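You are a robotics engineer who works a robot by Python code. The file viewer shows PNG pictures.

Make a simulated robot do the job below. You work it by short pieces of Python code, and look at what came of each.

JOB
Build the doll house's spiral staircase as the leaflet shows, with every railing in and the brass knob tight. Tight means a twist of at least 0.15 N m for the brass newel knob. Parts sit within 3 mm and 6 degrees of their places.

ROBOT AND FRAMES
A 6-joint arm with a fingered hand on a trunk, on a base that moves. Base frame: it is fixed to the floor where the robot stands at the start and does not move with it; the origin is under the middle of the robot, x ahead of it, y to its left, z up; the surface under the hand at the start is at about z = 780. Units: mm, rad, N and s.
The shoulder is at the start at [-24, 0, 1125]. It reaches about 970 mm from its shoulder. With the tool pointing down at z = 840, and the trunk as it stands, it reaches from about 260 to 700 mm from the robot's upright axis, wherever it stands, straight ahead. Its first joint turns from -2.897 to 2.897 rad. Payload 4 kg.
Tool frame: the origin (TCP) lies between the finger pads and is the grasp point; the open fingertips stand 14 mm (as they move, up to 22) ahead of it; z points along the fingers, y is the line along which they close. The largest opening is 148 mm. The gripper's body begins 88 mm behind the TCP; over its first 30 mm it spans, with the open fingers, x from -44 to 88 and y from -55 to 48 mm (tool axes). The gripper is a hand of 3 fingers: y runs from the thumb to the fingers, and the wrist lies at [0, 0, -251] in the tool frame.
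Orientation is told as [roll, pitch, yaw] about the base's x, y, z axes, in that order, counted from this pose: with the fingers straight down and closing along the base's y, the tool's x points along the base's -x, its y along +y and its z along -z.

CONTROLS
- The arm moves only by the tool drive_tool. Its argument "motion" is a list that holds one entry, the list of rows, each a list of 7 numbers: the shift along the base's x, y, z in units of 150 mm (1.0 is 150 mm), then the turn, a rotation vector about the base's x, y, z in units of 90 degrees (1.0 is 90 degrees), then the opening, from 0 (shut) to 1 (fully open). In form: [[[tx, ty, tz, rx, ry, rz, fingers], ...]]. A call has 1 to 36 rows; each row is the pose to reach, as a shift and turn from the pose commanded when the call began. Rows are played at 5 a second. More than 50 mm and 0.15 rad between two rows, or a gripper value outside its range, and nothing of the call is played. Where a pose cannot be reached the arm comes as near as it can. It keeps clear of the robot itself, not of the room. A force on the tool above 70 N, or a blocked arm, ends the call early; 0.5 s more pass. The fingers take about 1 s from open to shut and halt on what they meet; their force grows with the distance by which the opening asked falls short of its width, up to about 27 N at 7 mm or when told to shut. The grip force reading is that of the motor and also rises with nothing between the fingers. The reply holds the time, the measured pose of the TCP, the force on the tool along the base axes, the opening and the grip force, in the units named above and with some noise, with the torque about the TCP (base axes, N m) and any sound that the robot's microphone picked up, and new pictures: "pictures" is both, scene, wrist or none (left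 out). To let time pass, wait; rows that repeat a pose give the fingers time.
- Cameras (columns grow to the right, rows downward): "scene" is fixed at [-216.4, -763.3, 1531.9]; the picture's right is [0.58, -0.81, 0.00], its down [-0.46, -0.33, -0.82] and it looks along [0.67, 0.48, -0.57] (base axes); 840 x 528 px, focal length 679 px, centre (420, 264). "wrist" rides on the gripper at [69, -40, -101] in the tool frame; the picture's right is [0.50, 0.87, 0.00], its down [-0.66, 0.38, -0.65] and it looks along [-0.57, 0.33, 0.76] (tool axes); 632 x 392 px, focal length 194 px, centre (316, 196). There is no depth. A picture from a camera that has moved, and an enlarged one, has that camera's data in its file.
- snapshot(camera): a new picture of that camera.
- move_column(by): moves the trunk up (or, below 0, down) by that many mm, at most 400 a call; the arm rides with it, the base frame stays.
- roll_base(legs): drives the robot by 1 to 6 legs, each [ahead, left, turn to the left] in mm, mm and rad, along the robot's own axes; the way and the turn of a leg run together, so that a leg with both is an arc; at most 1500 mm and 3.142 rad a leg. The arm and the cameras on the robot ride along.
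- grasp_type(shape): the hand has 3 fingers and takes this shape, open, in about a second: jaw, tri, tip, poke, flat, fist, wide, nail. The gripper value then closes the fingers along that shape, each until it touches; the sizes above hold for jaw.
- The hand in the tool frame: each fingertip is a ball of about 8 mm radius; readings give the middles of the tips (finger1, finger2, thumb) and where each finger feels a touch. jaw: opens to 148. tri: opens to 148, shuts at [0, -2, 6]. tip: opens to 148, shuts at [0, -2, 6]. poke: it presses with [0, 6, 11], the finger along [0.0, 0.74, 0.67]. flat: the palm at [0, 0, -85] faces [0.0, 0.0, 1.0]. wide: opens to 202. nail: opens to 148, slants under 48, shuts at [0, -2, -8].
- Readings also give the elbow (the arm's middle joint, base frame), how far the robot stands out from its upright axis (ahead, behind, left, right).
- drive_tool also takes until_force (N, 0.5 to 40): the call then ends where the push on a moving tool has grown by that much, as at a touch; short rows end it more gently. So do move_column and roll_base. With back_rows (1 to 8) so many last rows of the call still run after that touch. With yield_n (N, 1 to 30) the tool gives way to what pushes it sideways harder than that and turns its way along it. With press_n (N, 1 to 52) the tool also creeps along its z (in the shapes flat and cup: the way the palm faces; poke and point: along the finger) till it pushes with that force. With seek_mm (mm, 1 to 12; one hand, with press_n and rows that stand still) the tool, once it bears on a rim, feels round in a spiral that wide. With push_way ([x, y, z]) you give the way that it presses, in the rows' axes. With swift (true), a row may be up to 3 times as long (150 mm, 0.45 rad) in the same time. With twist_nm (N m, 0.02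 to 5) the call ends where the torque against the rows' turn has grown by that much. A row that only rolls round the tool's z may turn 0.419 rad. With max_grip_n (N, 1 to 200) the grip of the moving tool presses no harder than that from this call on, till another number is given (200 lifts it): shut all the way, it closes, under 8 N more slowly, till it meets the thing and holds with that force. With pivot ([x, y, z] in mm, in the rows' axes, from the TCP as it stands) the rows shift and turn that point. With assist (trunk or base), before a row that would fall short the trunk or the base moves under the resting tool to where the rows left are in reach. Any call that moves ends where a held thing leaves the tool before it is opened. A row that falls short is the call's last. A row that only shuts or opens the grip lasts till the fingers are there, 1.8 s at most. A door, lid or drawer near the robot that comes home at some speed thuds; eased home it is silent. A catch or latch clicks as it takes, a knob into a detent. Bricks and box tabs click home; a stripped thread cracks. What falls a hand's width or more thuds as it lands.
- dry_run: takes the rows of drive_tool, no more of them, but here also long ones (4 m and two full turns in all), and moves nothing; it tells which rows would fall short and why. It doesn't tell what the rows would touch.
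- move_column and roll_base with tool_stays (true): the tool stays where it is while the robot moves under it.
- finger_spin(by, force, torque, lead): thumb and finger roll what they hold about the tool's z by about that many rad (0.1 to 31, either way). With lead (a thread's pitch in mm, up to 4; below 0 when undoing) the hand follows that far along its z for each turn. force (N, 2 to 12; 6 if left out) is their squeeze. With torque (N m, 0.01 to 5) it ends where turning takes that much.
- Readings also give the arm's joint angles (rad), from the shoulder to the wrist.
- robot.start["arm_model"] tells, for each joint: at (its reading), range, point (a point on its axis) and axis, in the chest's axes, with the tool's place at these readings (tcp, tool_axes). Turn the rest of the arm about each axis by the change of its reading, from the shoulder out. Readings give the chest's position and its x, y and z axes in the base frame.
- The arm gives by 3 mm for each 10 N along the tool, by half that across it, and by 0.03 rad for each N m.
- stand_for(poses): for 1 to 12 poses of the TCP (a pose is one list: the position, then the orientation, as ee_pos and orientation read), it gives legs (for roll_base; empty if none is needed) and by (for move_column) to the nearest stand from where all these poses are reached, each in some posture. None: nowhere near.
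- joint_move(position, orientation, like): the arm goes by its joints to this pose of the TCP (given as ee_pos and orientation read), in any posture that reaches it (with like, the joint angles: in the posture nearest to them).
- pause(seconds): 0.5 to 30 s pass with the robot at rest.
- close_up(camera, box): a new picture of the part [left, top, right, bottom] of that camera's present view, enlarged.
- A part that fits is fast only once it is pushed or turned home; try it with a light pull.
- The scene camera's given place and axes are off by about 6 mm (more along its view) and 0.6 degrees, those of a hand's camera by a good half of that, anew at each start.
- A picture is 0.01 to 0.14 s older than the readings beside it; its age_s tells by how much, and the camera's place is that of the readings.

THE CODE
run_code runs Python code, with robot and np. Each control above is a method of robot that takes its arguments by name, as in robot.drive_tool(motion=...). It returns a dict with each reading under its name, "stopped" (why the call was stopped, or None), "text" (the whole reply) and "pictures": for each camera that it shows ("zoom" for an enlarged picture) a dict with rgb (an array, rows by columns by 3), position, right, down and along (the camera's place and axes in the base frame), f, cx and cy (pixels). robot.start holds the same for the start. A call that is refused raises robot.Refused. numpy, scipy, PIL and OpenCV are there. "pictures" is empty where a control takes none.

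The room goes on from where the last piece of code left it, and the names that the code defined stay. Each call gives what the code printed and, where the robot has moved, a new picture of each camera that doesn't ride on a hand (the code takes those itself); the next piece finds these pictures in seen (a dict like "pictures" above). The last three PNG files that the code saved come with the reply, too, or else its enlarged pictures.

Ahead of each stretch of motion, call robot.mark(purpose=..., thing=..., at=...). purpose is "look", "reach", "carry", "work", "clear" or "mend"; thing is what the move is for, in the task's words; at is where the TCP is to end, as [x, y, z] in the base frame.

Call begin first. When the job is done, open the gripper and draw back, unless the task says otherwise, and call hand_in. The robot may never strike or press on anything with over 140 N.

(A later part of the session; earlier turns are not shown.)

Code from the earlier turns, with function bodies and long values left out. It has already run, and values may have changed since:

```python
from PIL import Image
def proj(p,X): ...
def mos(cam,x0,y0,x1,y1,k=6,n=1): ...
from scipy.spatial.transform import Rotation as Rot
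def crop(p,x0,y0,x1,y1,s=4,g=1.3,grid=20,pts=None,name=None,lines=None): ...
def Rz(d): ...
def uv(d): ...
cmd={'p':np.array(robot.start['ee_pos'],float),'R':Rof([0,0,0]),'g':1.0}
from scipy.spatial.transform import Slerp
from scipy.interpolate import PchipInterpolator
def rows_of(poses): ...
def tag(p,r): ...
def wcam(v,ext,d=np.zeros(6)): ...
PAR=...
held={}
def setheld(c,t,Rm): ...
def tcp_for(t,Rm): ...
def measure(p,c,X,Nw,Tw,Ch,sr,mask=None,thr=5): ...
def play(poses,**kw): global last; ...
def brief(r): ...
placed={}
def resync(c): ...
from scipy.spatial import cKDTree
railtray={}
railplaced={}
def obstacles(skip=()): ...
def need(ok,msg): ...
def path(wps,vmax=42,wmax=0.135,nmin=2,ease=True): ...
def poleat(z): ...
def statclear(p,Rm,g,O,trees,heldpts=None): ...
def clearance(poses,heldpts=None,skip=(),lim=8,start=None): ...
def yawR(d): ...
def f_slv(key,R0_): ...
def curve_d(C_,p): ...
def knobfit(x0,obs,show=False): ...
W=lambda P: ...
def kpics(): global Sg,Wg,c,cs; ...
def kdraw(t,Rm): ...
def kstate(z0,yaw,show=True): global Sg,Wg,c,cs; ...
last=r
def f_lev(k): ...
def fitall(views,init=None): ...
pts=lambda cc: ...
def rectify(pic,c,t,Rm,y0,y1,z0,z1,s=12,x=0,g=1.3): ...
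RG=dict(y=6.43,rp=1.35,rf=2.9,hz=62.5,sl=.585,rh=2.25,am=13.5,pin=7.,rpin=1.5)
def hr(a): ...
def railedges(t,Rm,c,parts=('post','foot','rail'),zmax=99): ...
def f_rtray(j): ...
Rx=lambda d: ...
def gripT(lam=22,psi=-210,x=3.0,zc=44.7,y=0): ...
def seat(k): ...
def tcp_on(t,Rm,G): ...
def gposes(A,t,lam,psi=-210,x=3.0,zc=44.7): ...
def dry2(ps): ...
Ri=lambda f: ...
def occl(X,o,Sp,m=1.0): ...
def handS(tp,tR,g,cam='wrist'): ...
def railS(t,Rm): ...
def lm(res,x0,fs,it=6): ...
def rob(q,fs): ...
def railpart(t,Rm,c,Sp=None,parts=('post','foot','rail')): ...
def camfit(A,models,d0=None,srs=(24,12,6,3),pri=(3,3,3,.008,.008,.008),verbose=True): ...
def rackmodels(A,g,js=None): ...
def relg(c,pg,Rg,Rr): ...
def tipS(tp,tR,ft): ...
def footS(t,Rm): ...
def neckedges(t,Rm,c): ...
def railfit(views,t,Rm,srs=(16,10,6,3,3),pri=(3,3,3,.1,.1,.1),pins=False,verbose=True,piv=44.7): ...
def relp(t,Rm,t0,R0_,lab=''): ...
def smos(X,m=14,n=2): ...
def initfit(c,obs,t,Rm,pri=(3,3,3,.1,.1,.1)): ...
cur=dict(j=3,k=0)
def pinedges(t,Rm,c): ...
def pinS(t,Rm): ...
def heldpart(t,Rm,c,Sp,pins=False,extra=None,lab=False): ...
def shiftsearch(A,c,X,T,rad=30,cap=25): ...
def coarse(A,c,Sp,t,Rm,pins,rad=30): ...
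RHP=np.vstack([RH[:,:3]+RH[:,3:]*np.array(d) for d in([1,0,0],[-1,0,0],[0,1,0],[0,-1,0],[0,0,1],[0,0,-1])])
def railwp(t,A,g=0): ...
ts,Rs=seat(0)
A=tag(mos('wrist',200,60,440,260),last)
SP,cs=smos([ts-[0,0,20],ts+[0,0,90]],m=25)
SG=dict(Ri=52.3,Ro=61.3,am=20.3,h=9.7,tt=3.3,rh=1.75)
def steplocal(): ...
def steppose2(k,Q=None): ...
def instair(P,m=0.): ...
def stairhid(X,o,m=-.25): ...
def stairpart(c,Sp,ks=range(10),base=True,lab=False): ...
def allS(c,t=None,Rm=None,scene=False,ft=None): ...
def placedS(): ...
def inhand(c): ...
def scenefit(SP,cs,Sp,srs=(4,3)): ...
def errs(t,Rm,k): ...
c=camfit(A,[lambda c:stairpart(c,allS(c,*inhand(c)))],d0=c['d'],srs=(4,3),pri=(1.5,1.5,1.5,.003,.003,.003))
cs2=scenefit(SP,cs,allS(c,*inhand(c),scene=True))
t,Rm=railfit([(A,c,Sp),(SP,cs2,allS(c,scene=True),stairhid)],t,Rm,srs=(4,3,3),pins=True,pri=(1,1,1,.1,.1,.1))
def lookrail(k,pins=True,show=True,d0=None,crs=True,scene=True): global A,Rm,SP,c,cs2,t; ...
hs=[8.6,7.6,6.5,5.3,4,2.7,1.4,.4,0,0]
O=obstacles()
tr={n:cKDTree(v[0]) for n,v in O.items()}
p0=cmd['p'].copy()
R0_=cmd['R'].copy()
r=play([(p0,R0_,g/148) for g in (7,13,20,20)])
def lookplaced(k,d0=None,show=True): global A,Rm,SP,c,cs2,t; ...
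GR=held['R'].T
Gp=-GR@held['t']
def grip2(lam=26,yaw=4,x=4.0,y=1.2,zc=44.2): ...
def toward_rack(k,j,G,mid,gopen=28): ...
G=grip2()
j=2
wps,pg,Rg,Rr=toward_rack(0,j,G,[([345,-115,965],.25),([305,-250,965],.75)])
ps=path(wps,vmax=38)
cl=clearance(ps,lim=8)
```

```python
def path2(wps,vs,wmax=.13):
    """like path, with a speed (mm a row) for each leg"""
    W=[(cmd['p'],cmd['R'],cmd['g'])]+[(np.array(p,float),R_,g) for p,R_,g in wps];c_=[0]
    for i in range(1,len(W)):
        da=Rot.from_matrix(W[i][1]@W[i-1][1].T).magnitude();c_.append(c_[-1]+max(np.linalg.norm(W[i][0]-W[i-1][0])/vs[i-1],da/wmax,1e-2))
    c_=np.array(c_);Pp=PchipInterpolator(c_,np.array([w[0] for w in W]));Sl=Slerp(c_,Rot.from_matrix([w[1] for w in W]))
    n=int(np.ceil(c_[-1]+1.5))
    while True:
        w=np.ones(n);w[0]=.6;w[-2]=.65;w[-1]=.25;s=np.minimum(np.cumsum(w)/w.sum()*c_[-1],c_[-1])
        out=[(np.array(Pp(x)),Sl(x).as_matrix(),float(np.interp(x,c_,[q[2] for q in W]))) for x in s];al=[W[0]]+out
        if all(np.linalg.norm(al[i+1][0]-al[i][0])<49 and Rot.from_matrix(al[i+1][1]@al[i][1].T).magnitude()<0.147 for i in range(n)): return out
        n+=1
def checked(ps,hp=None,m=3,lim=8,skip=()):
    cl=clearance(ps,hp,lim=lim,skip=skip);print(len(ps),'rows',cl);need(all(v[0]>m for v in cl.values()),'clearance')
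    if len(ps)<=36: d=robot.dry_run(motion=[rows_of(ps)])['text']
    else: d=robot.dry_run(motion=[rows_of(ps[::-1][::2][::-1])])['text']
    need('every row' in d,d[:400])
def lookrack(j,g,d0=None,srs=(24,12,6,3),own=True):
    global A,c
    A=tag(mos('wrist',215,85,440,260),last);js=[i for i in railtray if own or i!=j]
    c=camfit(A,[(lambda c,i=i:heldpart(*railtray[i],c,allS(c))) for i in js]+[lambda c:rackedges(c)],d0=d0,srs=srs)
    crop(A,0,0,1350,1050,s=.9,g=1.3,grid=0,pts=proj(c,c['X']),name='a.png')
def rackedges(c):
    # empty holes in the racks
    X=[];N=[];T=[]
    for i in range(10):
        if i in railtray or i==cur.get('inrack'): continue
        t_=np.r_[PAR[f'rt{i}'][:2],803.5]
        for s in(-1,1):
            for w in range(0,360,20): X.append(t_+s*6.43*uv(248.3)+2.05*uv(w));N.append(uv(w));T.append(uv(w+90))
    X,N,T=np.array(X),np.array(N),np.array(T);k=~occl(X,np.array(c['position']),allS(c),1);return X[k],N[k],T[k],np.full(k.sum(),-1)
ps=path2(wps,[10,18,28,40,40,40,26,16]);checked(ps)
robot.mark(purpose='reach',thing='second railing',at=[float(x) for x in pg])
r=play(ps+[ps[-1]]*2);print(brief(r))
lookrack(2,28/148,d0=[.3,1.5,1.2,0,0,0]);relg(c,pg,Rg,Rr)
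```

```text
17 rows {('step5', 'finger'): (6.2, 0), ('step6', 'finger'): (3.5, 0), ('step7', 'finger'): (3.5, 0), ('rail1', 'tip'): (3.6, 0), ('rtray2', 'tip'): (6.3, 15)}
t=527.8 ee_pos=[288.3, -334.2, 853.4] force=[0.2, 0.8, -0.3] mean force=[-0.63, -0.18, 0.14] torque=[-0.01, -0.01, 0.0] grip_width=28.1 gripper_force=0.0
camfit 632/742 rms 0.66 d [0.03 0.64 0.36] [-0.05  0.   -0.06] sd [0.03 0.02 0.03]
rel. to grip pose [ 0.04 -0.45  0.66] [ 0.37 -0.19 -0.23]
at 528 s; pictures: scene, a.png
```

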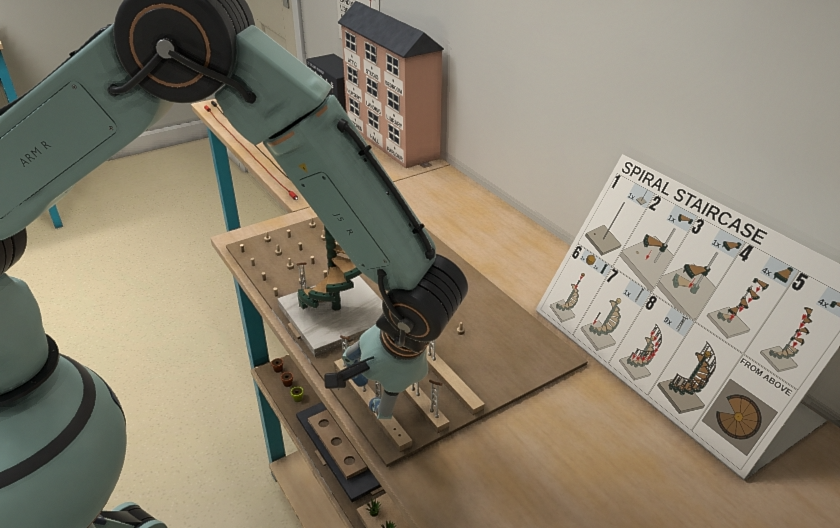

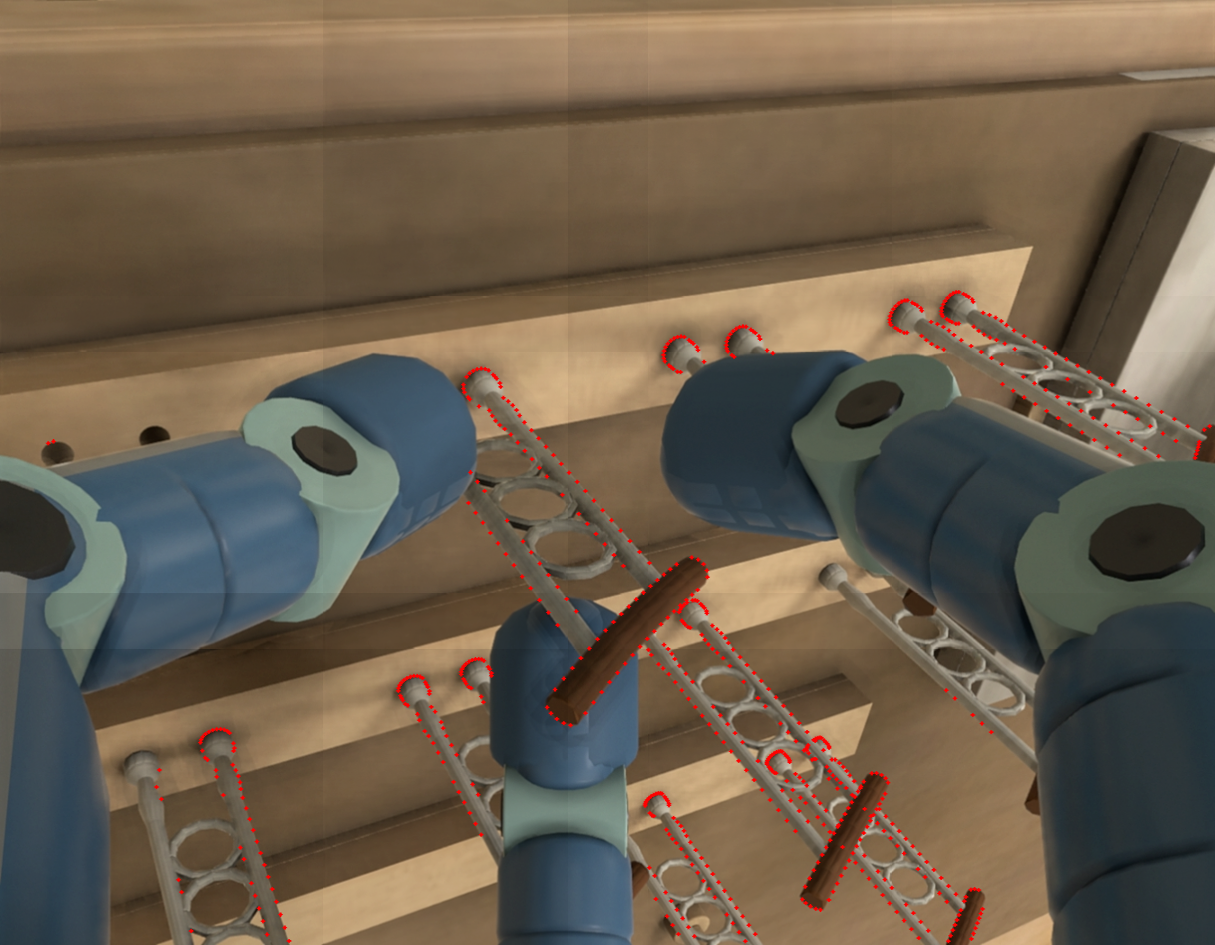

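```python
NAMES=['first','second','third','fourth','fifth','sixth','seventh','eighth','ninth','tenth']
def tipsin(c,t,Rm): print('tips in railing frame',((np.array(last['fingertips'])@c['tR'].T+c['tp']-t)@Rm).round(1).tolist())
def griplift(j,k,pg,Rg):
    global c,A,t,Rm,rt0
    resync(c);rt0=railtray[j]
    r=play([(pg,Rg,g/148) for g in(20,10,0,0,0)],max_grip_n=4);print(brief(r),r['fingertips'],r.get('touch'))
    need(1<r['grip_width']<7 and r['gripper_force']>2.5,'grip')
    lookrack(j,0,d0=c['d'],srs=(12,6,3),own=False);relg(c,pg,Rg,rt0[1])
    Sp=allS(c);t,Rm=coarse(A,c,Sp,*rt0,False,rad=20);t,Rm=railfit([(A,c,Sp)],t,Rm,srs=(8,6,3,3),pri=(1,1,1,.1,.1,.1));relp(t,Rm,*rt0,'in rack');tipsin(c,t,Rm)
    crop(A,300,300,900,900,s=1.5,g=1.4,grid=0,pts=proj(c,railfit.pts[0]),name='b.png')
    need(np.linalg.norm(t-rt0[0])<4 and Rot.from_matrix(Rm@rt0[1].T).magnitude()<.15,'railing moved')
    resync(c);setheld(c,t,Rm);held['g']=4/148;railtray.pop(j)
    p0=cmd['p'].copy();R0_=cmd['R'].copy();ax=(Rm[:,2]+[0,0,1]);ax/=np.linalg.norm(ax)
    robot.mark(purpose='carry',thing=NAMES[k]+' railing',at=[float(x) for x in tcp_for(*seat(k))[0]])
    r=play([(p0+ax*h,R0_,0) for h in (1.5,3.5,6,9,14,20,24,25)]);print(brief(r),r['fingertips'],r.get('touch'))
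    lookrack(j,0,d0=c['d'],srs=(12,6,3));Sp=allS(c);tq,Rq=inhand(c)
    t,Rm=coarse(A,c,Sp,tq,Rq,True);t,Rm=railfit([(A,c,Sp)],t,Rm,srs=(6,4,3,3),pins=True,pri=(.7,.7,.7,.1,.1,.1));relp(t,Rm,tq,Rq,'slip');relp(t,Rm,*rt0);tipsin(c,t,Rm)
    crop(A,300,300,900,900,s=1.5,g=1.4,grid=0,pts=proj(c,railfit.pts[0]),name='a.png')
    resync(c);setheld(c,t,Rm)
griplift(2,1,pg,Rg)
```

```text
t=530.1 ee_pos=[287.9, -334.8, 851.2] force=[-0.6, -0.8, 0.0] mean force=[-0.01, 0.02, -0.01] torque=[-0.01, 0.0, -0.02] grip_width=0.3 gripper_force=4.1 [[7.1, 4.3, 5.3], [-8.2, 6.6, 5.9], [-0.3, -6.7, 5.6]] [None, [-4.1, 2.1, 5.8], [-0.8, -2.8, 5.5]]
Traceback (most recent call last):
  File "code201", line 20, in <module>
    griplift(2,1,pg,Rg)
    ~~~~~~~~^^^^^^^^^^^
  File "code201", line 7, in griplift
    need(1<r['grip_width']<7 and r['gripper_force']>2.5,'grip')
    ~~~~^^^^^^^^^^^^^^^^^^^^^^^^^^^^^^^^^^^^^^^^^^^^^^^^^^^^^^^
  File "code37", line 4, in need
    if not ok: raise Halt(msg)
               ^^^^^^^^^^^^^^^
Halt: grip
at 530 s; pictures: scene
```

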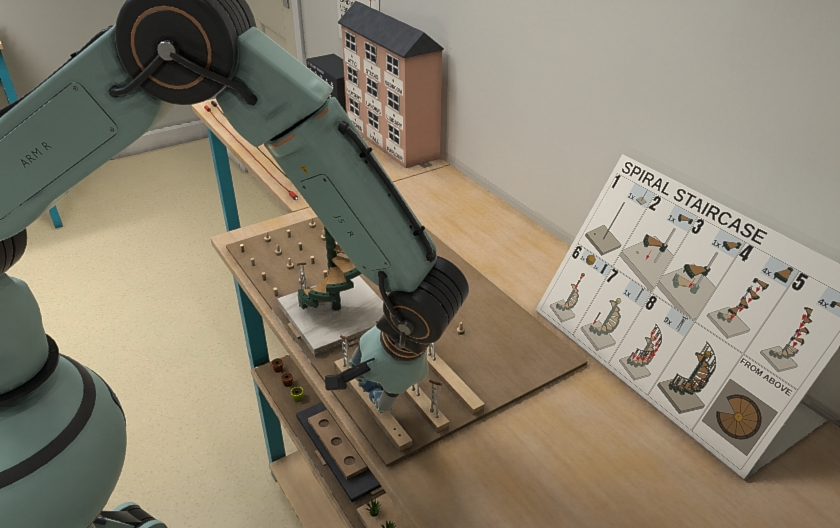

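```python
j=2
lookrack(j,0,d0=c['d'],srs=(12,6,3),own=False);relg(c,pg,Rg,rt0[1])
Sp=allS(c);t,Rm=coarse(A,c,Sp,*rt0,False,rad=25);t,Rm=railfit([(A,c,Sp)],t,Rm,srs=(8,6,3,3),pri=(1,1,1,.1,.1,.1));relp(t,Rm,*rt0,'in rack');tipsin(c,t,Rm)
crop(A,300,300,900,900,s=2,g=1.4,grid=0,pts=proj(c,railfit.pts[0]),name='b.png');
```

```text
camfit 519/591 rms 0.67 d [0.32 1.33 1.77] [-0.05  0.11 -0.11] sd [0.03 0.03 0.05]
rel. to grip pose [ 0.17 -0.5  -0.13] [0.06 0.05 0.19]
coarse [8. 0.] [24. -4.]
railfit ['64/79 0.59'] sd [0.34 0.23 0.36] [0.09 0.2  0.38]
in rack offset [ 0.13 -0.59  1.45] rot [1.8  1.09 3.61]
tips in railing frame [[7.4, -3.7, 46.7], [-7.0, 0.9, 43.3], [6.4, 7.9, 40.3]]
at 530 s; pictures: a.png, b.png
```

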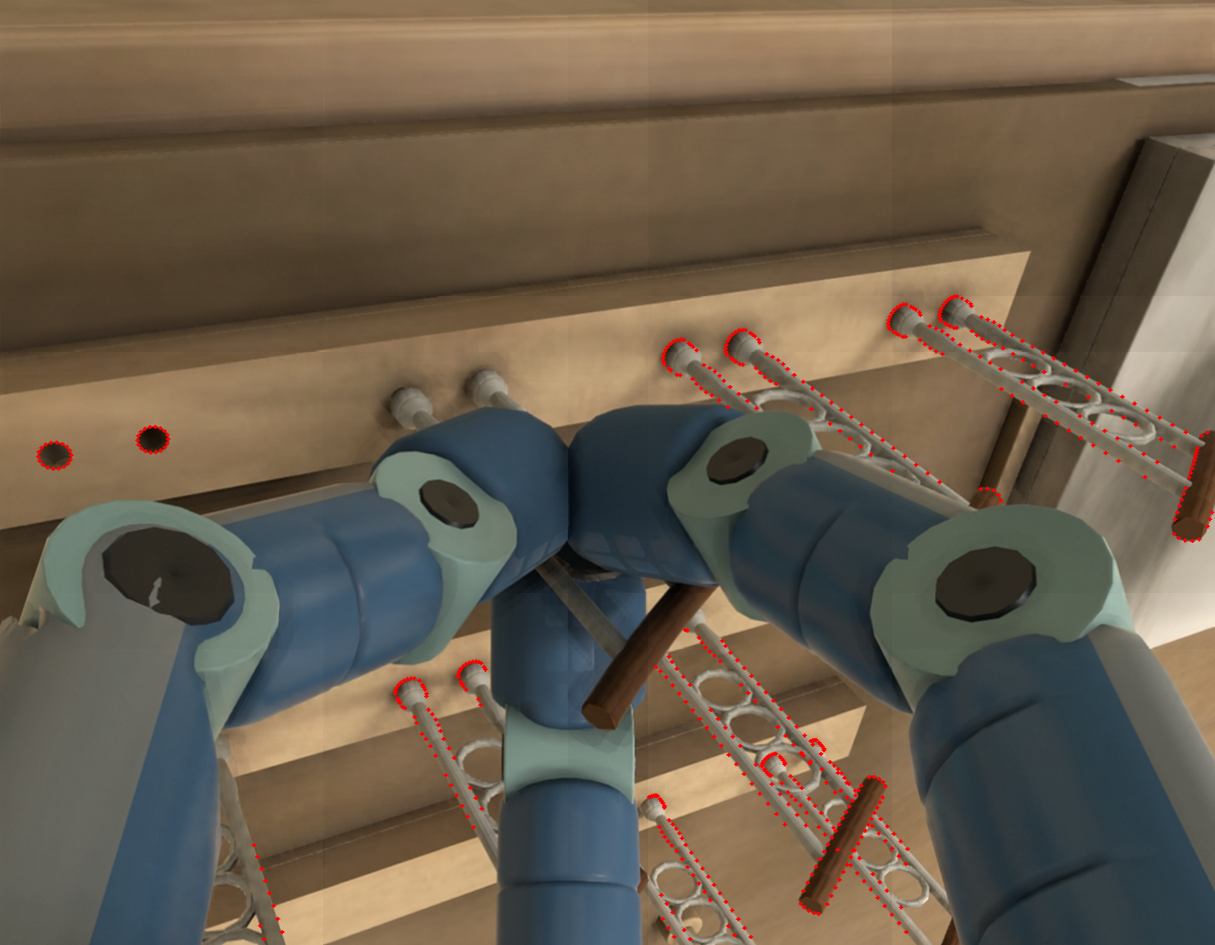

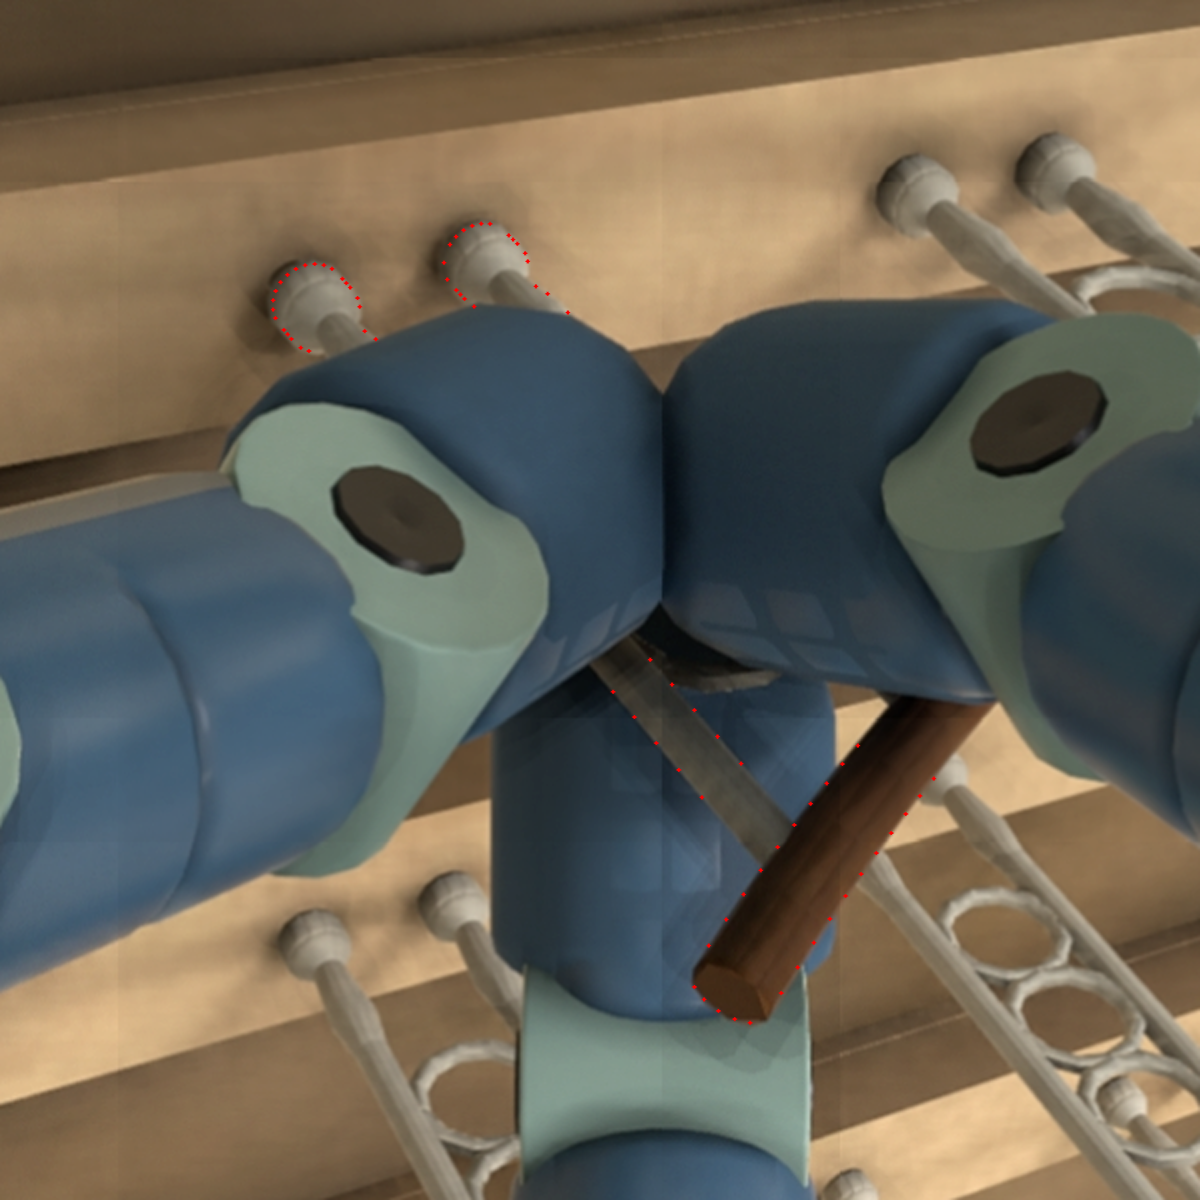

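```python
def gripit(j,k,pg,Rg):
    global c,A,t,Rm,rt0
    resync(c);rt0=railtray[j]
    r=play([(pg,Rg,g/148) for g in(20,10,0,0,0)],max_grip_n=4);print(brief(r),r['fingertips'],r.get('touch'))
    lookrack(j,0,d0=c['d'],srs=(12,6,3),own=False);relg(c,pg,Rg,rt0[1])
    Sp=allS(c);t,Rm=coarse(A,c,Sp,*rt0,False,rad=25);t,Rm=railfit([(A,c,Sp)],t,Rm,srs=(8,6,3,3),pri=(1,1,1,.1,.1,.1));relp(t,Rm,*rt0,'in rack');tipsin(c,t,Rm)
    crop(A,300,300,900,900,s=1.5,g=1.4,grid=0,pts=proj(c,railfit.pts[0]),name='b.png')
    need(r['grip_width']<7 and r['gripper_force']>2.5 and r.get('touch'),'grip')
    need(np.linalg.norm(t-rt0[0])<4 and Rot.from_matrix(Rm@rt0[1].T).magnitude()<.15 and railfit.frac[0]>.65,'railing moved')
def liftit(j,k):
    global c,A,t,Rm
    resync(c);setheld(c,t,Rm);held['g']=4/148;railtray.pop(j)
    p0=cmd['p'].copy();R0_=cmd['R'].copy();ax=(Rm[:,2]+[0,0,1]);ax/=np.linalg.norm(ax)
    robot.mark(purpose='carry',thing=NAMES[k]+' railing',at=[float(x) for x in tcp_for(*seat(k))[0]])
    r=play([(p0+ax*h,R0_,0) for h in (1.5,3.5,6,9,14,20,24,25)]);print(brief(r),r['fingertips'],r.get('touch'))
    lookrack(j,0,d0=c['d'],srs=(12,6,3));Sp=allS(c);tq,Rq=inhand(c)
    t,Rm=coarse(A,c,Sp,tq,Rq,True);t,Rm=railfit([(A,c,Sp)],t,Rm,srs=(6,4,3,3),pins=True,pri=(.7,.7,.7,.1,.1,.1));relp(t,Rm,tq,Rq,'slip');relp(t,Rm,*rt0);tipsin(c,t,Rm)
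    crop(A,300,300,900,900,s=1.5,g=1.4,grid=0,pts=proj(c,railfit.pts[0]),name='a.png')
    resync(c);setheld(c,t,Rm)
liftit(2,1)
k=1;ts,Rs=seat(k);A0=PAR[f'st{k}'][0]-2.5;hov=ts+Rs@[4.5,-2,14]
wps=[(cmd['p']+[0,0,35],cmd['R'],0),railwp(np.r_[297,-305,905],156),railwp(np.r_[325,-205,918],148),railwp(np.r_[352,-112,905],141),railwp(hov+Rs@[8,5,26],A0),railwp(hov,A0)]
ps=path2(wps,[26,34,38,36,28,16]);checked(ps,RHP,m=3.5,lim=10)
```

```text
t=531.9 ee_pos=[287.6, -334.7, 876.3] force=[0.9, 0.5, -0.5] torque=[0.02, 0.04, -0.02] grip_width=0.0 gripper_force=4.0 [[6.3, 3.5, 5.1], [-8.6, 5.3, 6.6], [-0.3, -6.7, 5.6]] [None, [-4.4, 1.7, 5.9], [-0.4, -3.5, 6.4]]
camfit 577/667 rms 0.58 d [0.25 1.58 1.6 ] [-0.08 -0.01 -0.09] sd [0.03 0.04 0.04]
coarse [ 8. -6.] [-5. -3.]
railfit ['96/102 0.76'] sd [0.29 0.16 0.3 ] [0.07 0.15 0.34]
slip offset [ 0.65 -1.16 -0.01] rot [-1.65 -0.26  0.38]
 offset [ 1.22 -1.91 26.33] rot [0.15 0.89 4.02]
tips in railing frame [[6.6, -2.8, 46.3], [-7.2, 1.8, 42.2], [6.0, 7.8, 40.5]]
13 rows {('step3', 'held'): (4.7, 11), ('step2', 'held'): (6.0, 12), ('step8', 'finger'): (8.8, 11), ('step9', 'finger'): (8.8, 11), ('rail1', 'tip'): (7.0, 12), ('rail1', 'held'): (7.9, 12)}
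at 532 s; pictures: scene, a.png
```

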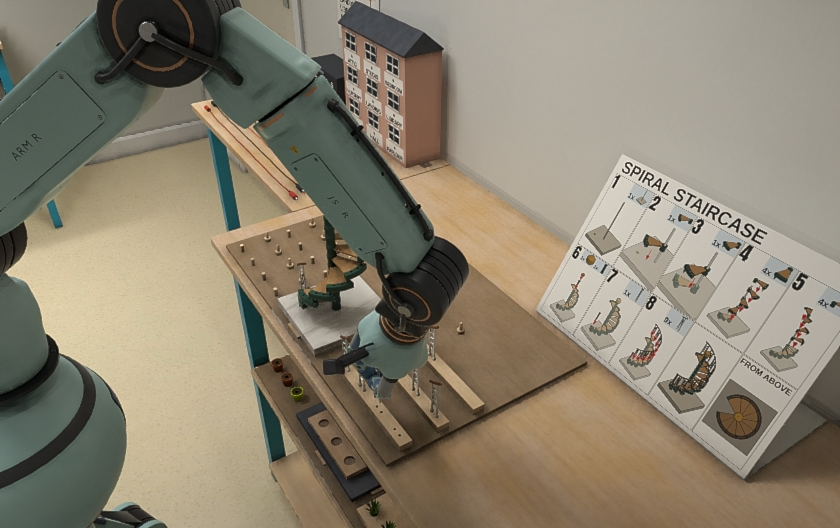

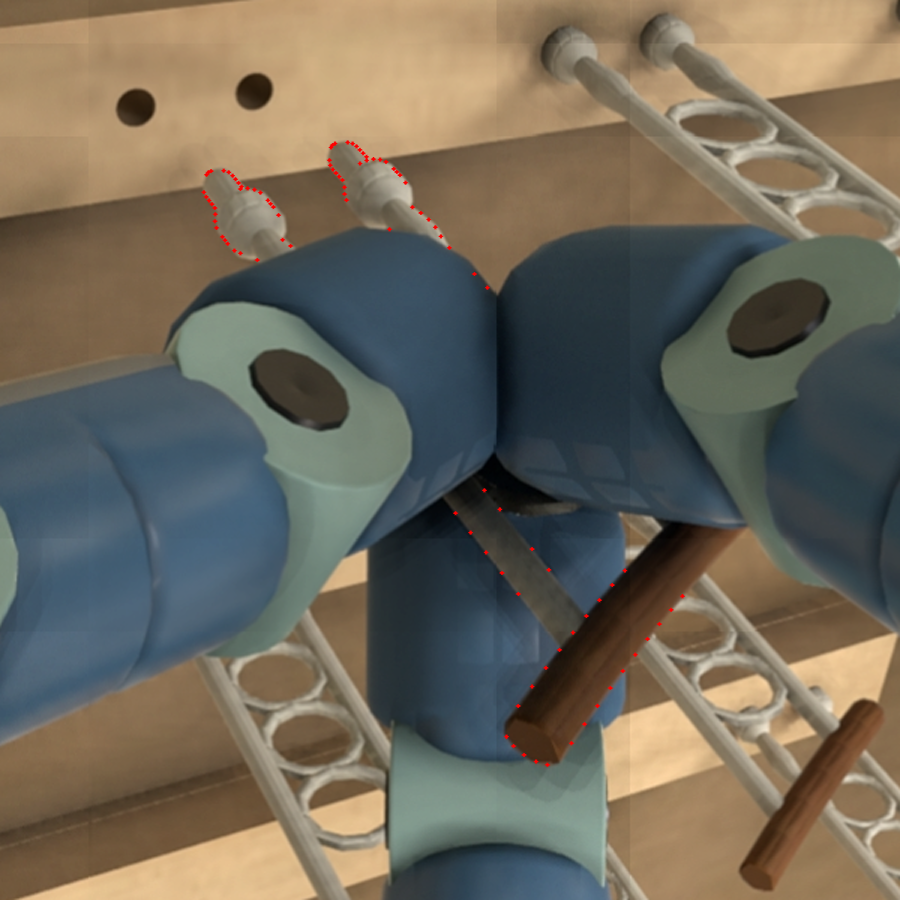

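```python
wps[-2]=railwp(hov+Rs@[8,2,28],A0)
ps=path2(wps,[26,34,38,36,28,14]);checked(ps,RHP,m=3.5,lim=10)
r=play(ps+[ps[-1]]*2);print(brief(r),r['fingertips'],r.get('touch'),r['joint angles'])
o=lookrail(k)
```

```text
14 rows {('step3', 'held'): (4.8, 13), ('step9', 'finger'): (8.7, 12), ('rail1', 'held'): (7.9, 13), ('step2', 'held'): (6.0, 13), ('step8', 'finger'): (8.7, 12), ('rail1', 'tip'): (7.0, 13)}
t=535.2 ee_pos=[374.8, -95.3, 905.6] force=[0.1, 0.9, -0.6] mean force=[0.01, -0.34, 0.34] torque=[0.0, 0.01, -0.03] grip_width=0.0 gripper_force=4.2 [[6.3, 3.3, 4.8], [-8.5, 5.4, 6.7], [-0.3, -6.7, 5.6]] [None, [-4.4, 2.0, 6.3], [-1.2, -3.3, 6.3]] [0.51, 0.384, 0.0, 2.251, 1.079, 0.602, -1.843]
camfit 178/236 rms 0.71 d [ 1.36 -0.46  1.22] [0.14 0.04 0.01] sd [0.09 0.08 0.09]
coarse [ 2. -1.] [-3.  1.]
railfit ['96/109 0.72'] sd [0.3  0.16 0.31] [0.07 0.16 0.33]
wrist only: pin tips vs holes a,b [ 4.39 -2.45  6.14] [ 4.49 -2.45  5.88] rot [-1.14 -0.52 -0.43]
scene shift [-0.71  0.1 ] 291 338
railfit ['85/106 0.74', '85/100 0.83'] sd [0.07 0.04 0.08] [0.05 0.08 0.28]
both: pin tips vs holes a,b [ 3.79 -2.8   5.43] [ 4.05 -2.81  5.19] rot [-1.09 -0.82 -1.18]
slip offset [-0.43 -0.73 -0.8 ] rot [-0.63 -0.71 -1.46]
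at 535 s; pictures: scene, a.png
```

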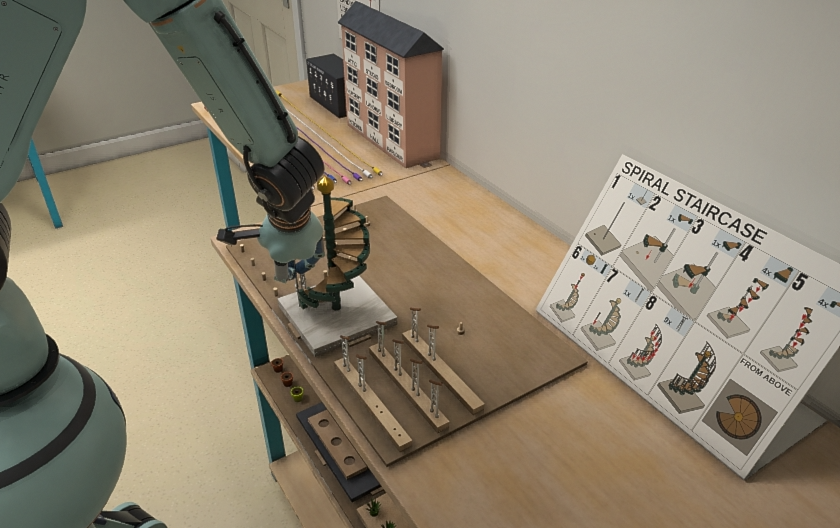

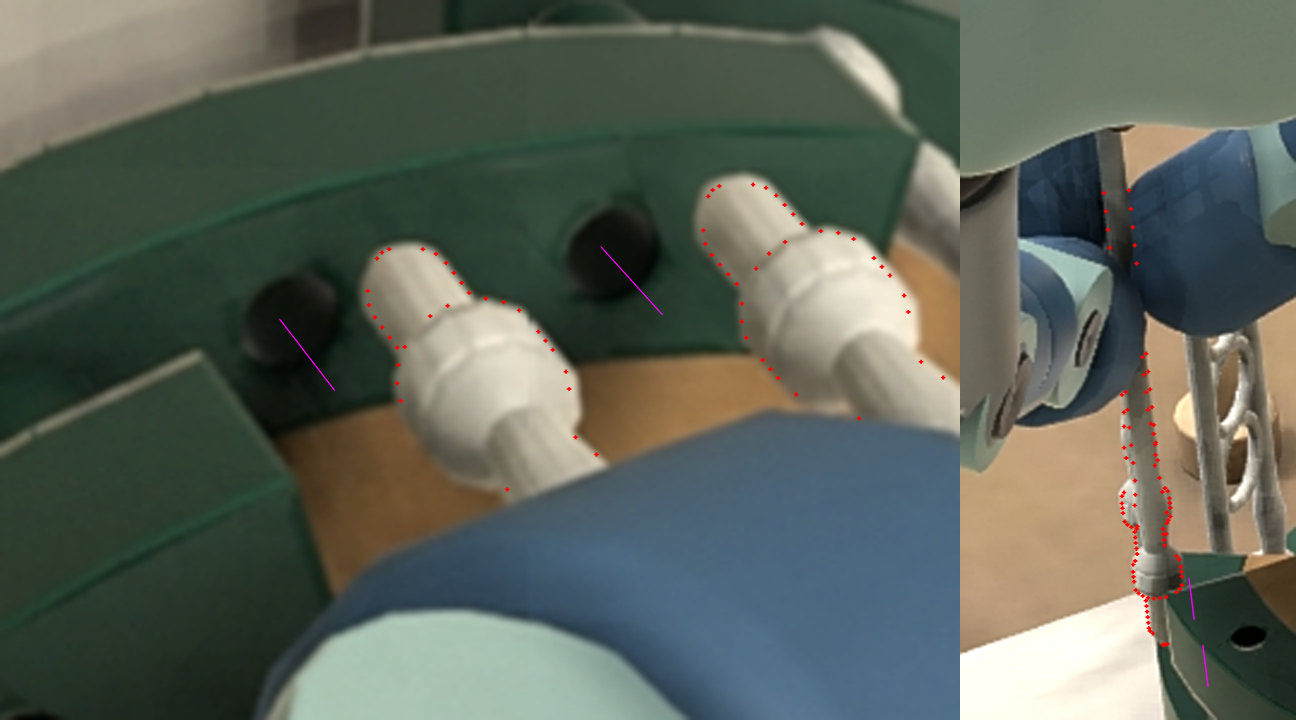

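```python
def stepfit(A,c,ks,Sp,srs=(5,3,3)):
    """camera and the angles of steps ks together"""
    a0=np.array([PAR[f'st{i}'][0] for i in ks]);x=np.r_[c['d'],np.zeros(len(ks))];pri=np.r_[1.5,1.5,1.5,.003,.003,.003,np.full(len(ks),.25)]
    for sr in srs:
        for i,a in zip(ks,a0+x[6:]): PAR[f'st{i}'][0]=a
        cc=wcam(A,PAR['ext'],x[:6]);X,N,T,Ch,L=stairpart(cc,Sp,lab=True);E,Nn,ok=measure(A,cc,X,N,T,Ch,sr);X,E,Nn,L=X[ok],E[ok],Nn[ok],L[ok];xc=x.copy()
        w=np.array([1.5 if 'hole' in l else 1 for l in L]);Dv=np.zeros((len(ks),len(X),3))
        for n,i in enumerate(ks):
            m=np.array([l[0]==str(i) for l in L]);Dv[n][m]=np.cross([0,0,np.pi/180],X[m]-steppose2(i)[0])
        f=lambda x:((proj(wcam(A,PAR['ext'],x[:6]),X+np.tensordot(x[6:]-xc[6:],Dv,1))-E)*Nn).sum(1)
        so=lm(lambda x:np.r_[w*rob(f(x),.8),x/pri],x,1);x=so.x
    for i,a in zip(ks,a0+x[6:]): PAR[f'st{i}'][0]=a;placed[i]=(poleat(PAR[f'st{i}'][1]),Rz(a))
    q=f(x);print('stepfit',(np.abs(q)<1.5).sum(),len(q),'d',x[:3].round(2),'angles',dict(zip([i+1 for i in ks],(a0+x[6:]).round(2))),'change',x[6:].round(2))
    cc=wcam(A,PAR['ext'],x[:6]);cc['d']=x[:6];cc['X']=X;return cc
def holefit(A,c,k,Sp):
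    """offset of the two holes from the model, in the railing's axes"""
    ts,Rs=seat(k);d=np.zeros(2);W=np.array([uv(w) for w in range(0,360,12)]);T0=np.array([uv(w+90) for w in range(0,360,12)])
    X=np.vstack([ts+Rs@[0,s*6.43,0]+SG['rh']*W for s in(-1,1)]);N=np.vstack([W,W]);T=np.vstack([T0,T0]);o=np.array(c['position'])
    v=~occl(X,o,Sp,.4)&~stairhid(X,o);X,N,T=X[v],N[v],T[v];x=np.zeros(3)
    if len(X)<12: print('holes hidden');return None
    for sr in(4,3):
        E,Nn,ok=measure(A,c,X+Rs@np.r_[x[:2],0],N,T,np.full(len(X),1),sr,thr=3)
        f=lambda x:((proj(c,X[ok]+Rs@np.r_[x[:2],0]+x[2]*N[ok])-E[ok])*Nn[ok]).sum(1);x=lm(lambda x:np.r_[rob(f(x),.8),x/[1,1,.1]],x,1).x
    print('holes vs model',x.round(2),ok.sum());return x[:2]
WB=np.array([-.45,-.38,-.75])
def lookrail(k,pins=True,show=True,d0=None,crs=True,scene=True,ang=False):
    global A,c,SP,cs2,t,Rm
    A=tag(mos('wrist',215,85,400,245),last);PS=placedS()
    c=camfit(A,[lambda c:stairpart(c,np.vstack([allS(c,*inhand(c)),PS]))],d0=d0,srs=(16,8,4,3),pri=(1.5,1.5,1.5,.003,.003,.003))
    if ang: c=stepfit(A,c,[i for i in range(k,k+2) if i<10],np.vstack([allS(c,*inhand(c)),PS]))
    ts,Rs=seat(k)
    tq,Rq=inhand(c);Sp=allS(c);t,Rm=coarse(A,c,Sp,tq,Rq,pins,rad=16) if crs else (tq,Rq)
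    ex=lambda X,o:stairhid(X+[0,0,.8],o)|(occl(X,o,PS,.3) if len(PS) else False)|((X[:,2]<ts[2]-.8)&(np.hypot(*(X[:,:2]-ts[:2]).T)<10))
    t1,R1=railfit([(A,c,Sp,ex)],t,Rm,srs=(6,4,3,3),pins=pins,pri=(.7,.7,.7,.1,.1,.1));print('wrist only:',end=' ');errs(t1,R1,k);t,Rm=t1+Rs@WB,R1;pw=railfit.pts[0];psn=np.zeros((0,3))
    if pins: holefit(A,c,k,allS(c,t1,R1))
    SP,cs=smos([ts-[0,0,20],ts+[0,0,90]],m=25);SS=np.vstack([allS(c,scene=True),PS])
    cs2=scenefit(SP,cs,np.vstack([allS(c,t,Rm,scene=True),PS]))
    if scene and len(heldpart(t,Rm,cs2,SS,pins,ex)[0])>25:
        t,Rm=railfit([(A,c,Sp,ex),(SP,cs2,SS,ex)],t,R1,srs=(6,4,3,3),pins=pins,pri=(1,1,1,.1,.1,.1));pw,psn=railfit.pts;print('both:',end=' ')
    o=errs(t,Rm,k);relp(t,Rm,tq,Rq,'slip')
    if show:
        H=[ts+Rs@[0,s*6.43,0] for s in(-1,1)];u=proj(c,ts).astype(int);us=proj(cs2,t+Rm@[0,0,30]).astype(int)
        i1=crop(A,u[0]-110,u[1]-70,u[0]+130,u[1]+110,s=4,g=1.6,grid=0,pts=proj(c,pw),lines=[proj(c,[h,h+[0,0,6]]) for h in H])
        i2=crop(SP,max(0,us[0]-70),max(0,us[1]-140),us[0]+70,us[1]+160,s=2.4,g=1.5,grid=0,pts=proj(cs2,psn) if len(psn) else None,lines=[proj(cs2,[h,h+[0,0,6]]) for h in H])
        hh=max(i1.shape[0],i2.shape[0]);Image.fromarray(np.hstack([np.pad(i,((0,hh-i.shape[0]),(0,0),(0,0))) for i in(i1,i2)])).save('a.png')
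    return o
o=lookrail(k,d0=c['d'],ang=True)
```

```text
camfit 177/233 rms 0.72 d [ 1.32 -0.44  1.2 ] [0.12 0.01 0.03] sd [0.09 0.08 0.09]
stepfit 209 242 d [ 1.35 -0.25  1.1 ] angles {2: np.float64(142.66), 3: np.float64(172.53)} change [-0.54 -0.08]
coarse [ 2. -1.] [-3.  1.]
railfit ['96/108 0.71'] sd [0.3  0.16 0.31] [0.07 0.17 0.33]
wrist only: pin tips vs holes a,b [ 4.47 -1.99  6.  ] [ 4.44 -1.99  5.75] rot [-1.08 -0.39  0.12]
holes vs model [-0.35 -0.06  0.16] 54
scene shift [-0.66  0.17] 287 339
railfit ['93/104 0.79', '83/98 0.85'] sd [0.07 0.04 0.08] [0.05 0.08 0.28]
both: pin tips vs holes a,b [ 3.91 -2.35  5.19] [ 4.02 -2.35  4.96] rot [-0.99 -0.78 -0.48]
slip offset [-0.45 -0.74 -0.92] rot [-0.58 -0.77 -1.29]
at 535 s; pictures: a.png
```

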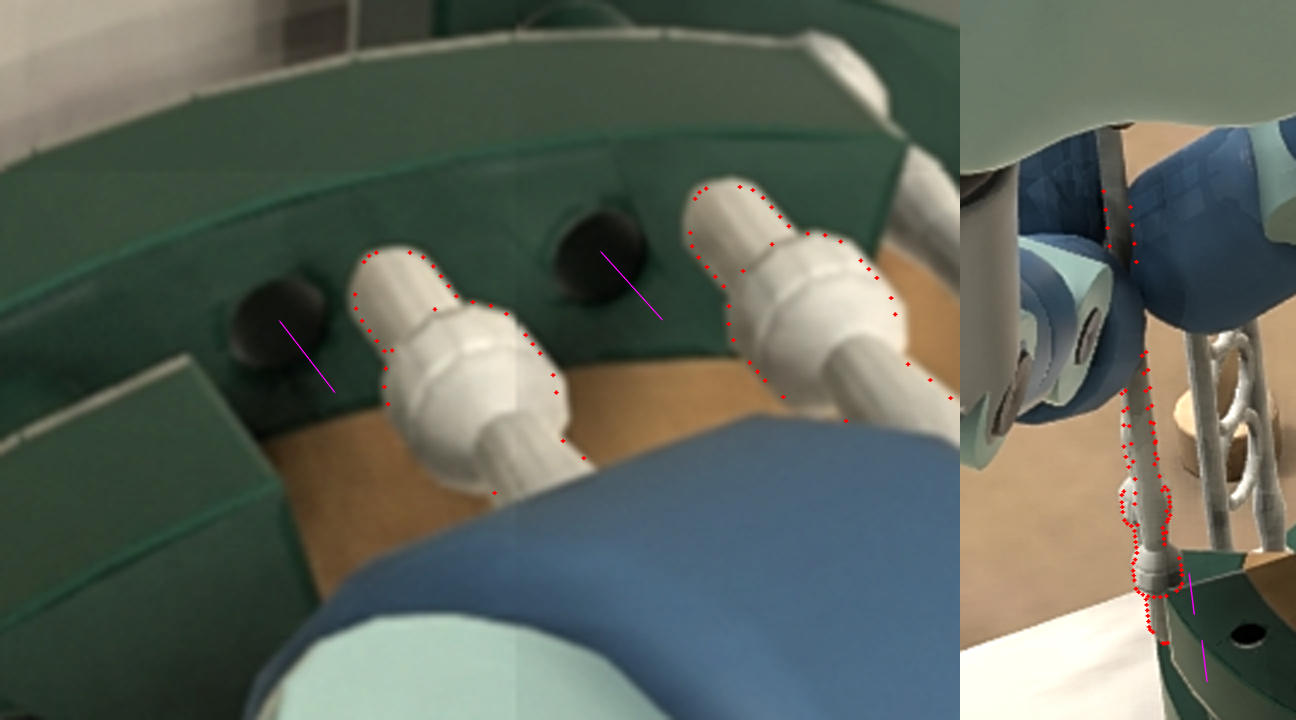

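```python
def align(k,h=1.6):
    global o
    resync(c);setheld(c,t,Rm);ts,Rs=seat(k);tgt=tcp_for(ts+[0,0,RG['pin']+h],Rs)
    ps=path([(tgt[0]+[0,0,1.2],tgt[1],0),(tgt[0],tgt[1],0)],vmax=3.5);cl=clearance(ps,RHP,lim=5);print(len(ps),cl)
    need(all(v[0]>.8 for v in cl.values()),'clearance')
    r=play(ps+[ps[-1]]);print(brief(r));o=lookrail(k,d0=c['d'])
def insert(k):
    global o
    need(max(np.hypot(*q[:2]) for q in o)<.65 and all(.3<q[2]<2.8 for q in o),'not aligned')
    resync(c);setheld(c,t,Rm);ts,Rs=seat(k)
    robot.mark(purpose='work',thing=NAMES[k]+' railing',at=[float(x) for x in tcp_for(ts,Rs)[0]])
    ps=[tcp_for(ts+[0,0,h],Rs)+(0,) for h in [9.0,7.9,6.7,5.4,4,2.7,1.4,.4,0,0]]
    r=play(ps,until_force=3);print(brief(r),r['fingertips'],r.get('touch'))
    os.replace('a.png','b.png');o=lookrail(k,pins=False,d0=c['d']);relp(t,Rm,ts,Rs,'vs seat')
import os
align(k);insert(k)
```

```text
4 {('step2', 'held'): (4.3, 3), ('step3', 'held'): (4.9, 2)}
t=536.7 ee_pos=[378.3, -99.0, 902.3] force=[-0.4, 0.3, -0.8] torque=[-0.02, 0.02, 0.01] grip_width=0.0 gripper_force=4.1
camfit 214/253 rms 0.66 d [ 0.67 -0.7   0.45] [0.1  0.19 0.11] sd [0.08 0.07 0.08]
coarse [0. 0.] [0. 0.]
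railfit ['98/110 0.71'] sd [0.3  0.17 0.31] [0.07 0.16 0.33]
wrist only: pin tips vs holes a,b [-0.81  0.28  1.55] [-0.99  0.28  1.55] rot [-0.01 -0.11  0.81]
holes vs model [-0.23 -0.13  0.05] 43
scene shift [-0.59  0.2 ] 290 337
railfit ['76/110 0.59', '54/72 0.77'] sd [0.07 0.04 0.08] [0.05 0.08 0.29]
both: pin tips vs holes a,b [-1.03  0.04  1.61] [-1.15  0.04  1.56] rot [-0.21  0.04  0.55]
slip offset [0.21 0.06 0.53] rot [-0.23  0.39  0.57]
Traceback (most recent call last):
  File "code206", line 16, in <module>
    align(k);insert(k)
             ~~~~~~^^^
  File "code206", line 9, in insert
    need(max(np.hypot(*q[:2]) for q in o)<.65 and all(.3<q[2]<2.8 for q in o),'not aligned')
    ~~~~^^^^^^^^^^^^^^^^^^^^^^^^^^^^^^^^^^^^^^^^^^^^^^^^^^^^^^^^^^^^^^^^^^^^^^^^^^^^^^^^^^^^
  File "code37", line 4, in need
    if not ok: raise Halt(msg)
               ^^^^^^^^^^^^^^^
Halt: not aligned
at 537 s; pictures: scene, a.png
```

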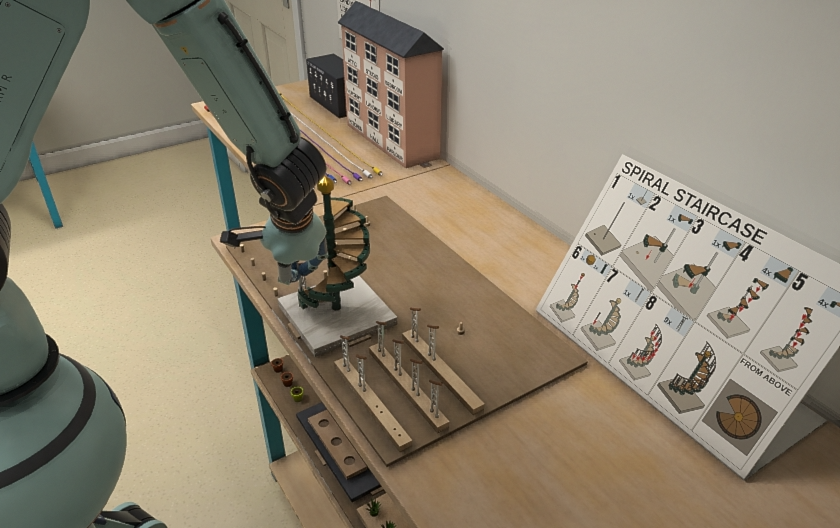

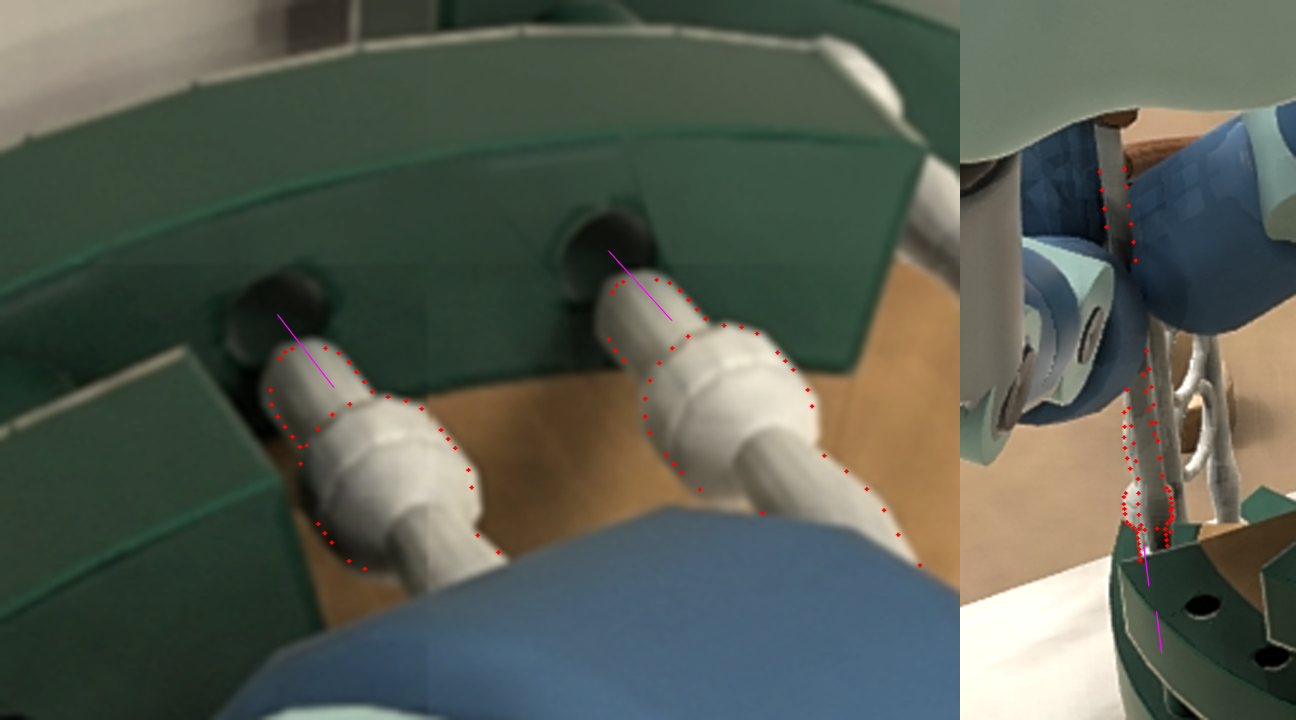

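```python
def insert(k,lim=1.5):
    global o
    e=max(np.hypot(*q[:2]) for q in o);need(e<lim and all(.3<q[2]<3 for q in o),'not aligned')
    resync(c);setheld(c,t,Rm);ts,Rs=seat(k);h0=(t-ts)[2]
    robot.mark(purpose='work',thing=NAMES[k]+' railing',at=[float(x) for x in tcp_for(ts,Rs)[0]])
    hs=([h0-.2] if e>.5 else [])+[min(h0-.7,9.0),7.9,6.7,5.4,4,2.7,1.4,.4,0,0]
    r=play([tcp_for(ts+[0,0,h],Rs)+(0,) for h in hs],until_force=3);print(brief(r),r['fingertips'],r.get('touch'))
    o=lookrail(k,pins=False,d0=c['d']);relp(t,Rm,ts,Rs,'vs seat')
insert(k)
```

```text
t=539.0 ee_pos=[376.5, -98.9, 892.5] force=[-0.4, -0.3, 0.5] torque=[0.03, 0.01, 0.02] grip_width=0.0 gripper_force=3.8 [[4.6, 2.5, 4.3], [-6.2, 3.9, 5.2], [0.4, -6.0, 5.5]] [None, [-4.1, 0.8, 5.6], None]
camfit 164/199 rms 0.56 d [ 0.69 -0.22  0.9 ] [0.03 0.35 0.05] sd [0.09 0.07 0.08]
coarse [10.  7.] [-1. -4.]
railfit ['66/78 0.51'] sd [0.31 0.16 0.35] [0.07 0.18 0.33]
wrist only: pin tips vs holes a,b [-0.74 -0.4  -7.26] [-0.73 -0.41 -7.53] rot [-1.2   1.65 -0.04]
scene shift [-0.53  0.78] 281 333
railfit ['66/78 0.51', '36/44 0.69'] sd [0.07 0.05 0.09] [0.05 0.08 0.28]
both: pin tips vs holes a,b [-0.64 -0.31 -7.04] [-0.62 -0.31 -7.32] rot [-1.23  1.75 -0.12]
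slip offset [-1.04 -1.49  0.65] rot [-1.65  1.83  0.21]
vs seat offset [-0.37 -0.13  1.21] rot [-1.23  1.75 -0.12]
at 542 s; pictures: scene, a.png
```

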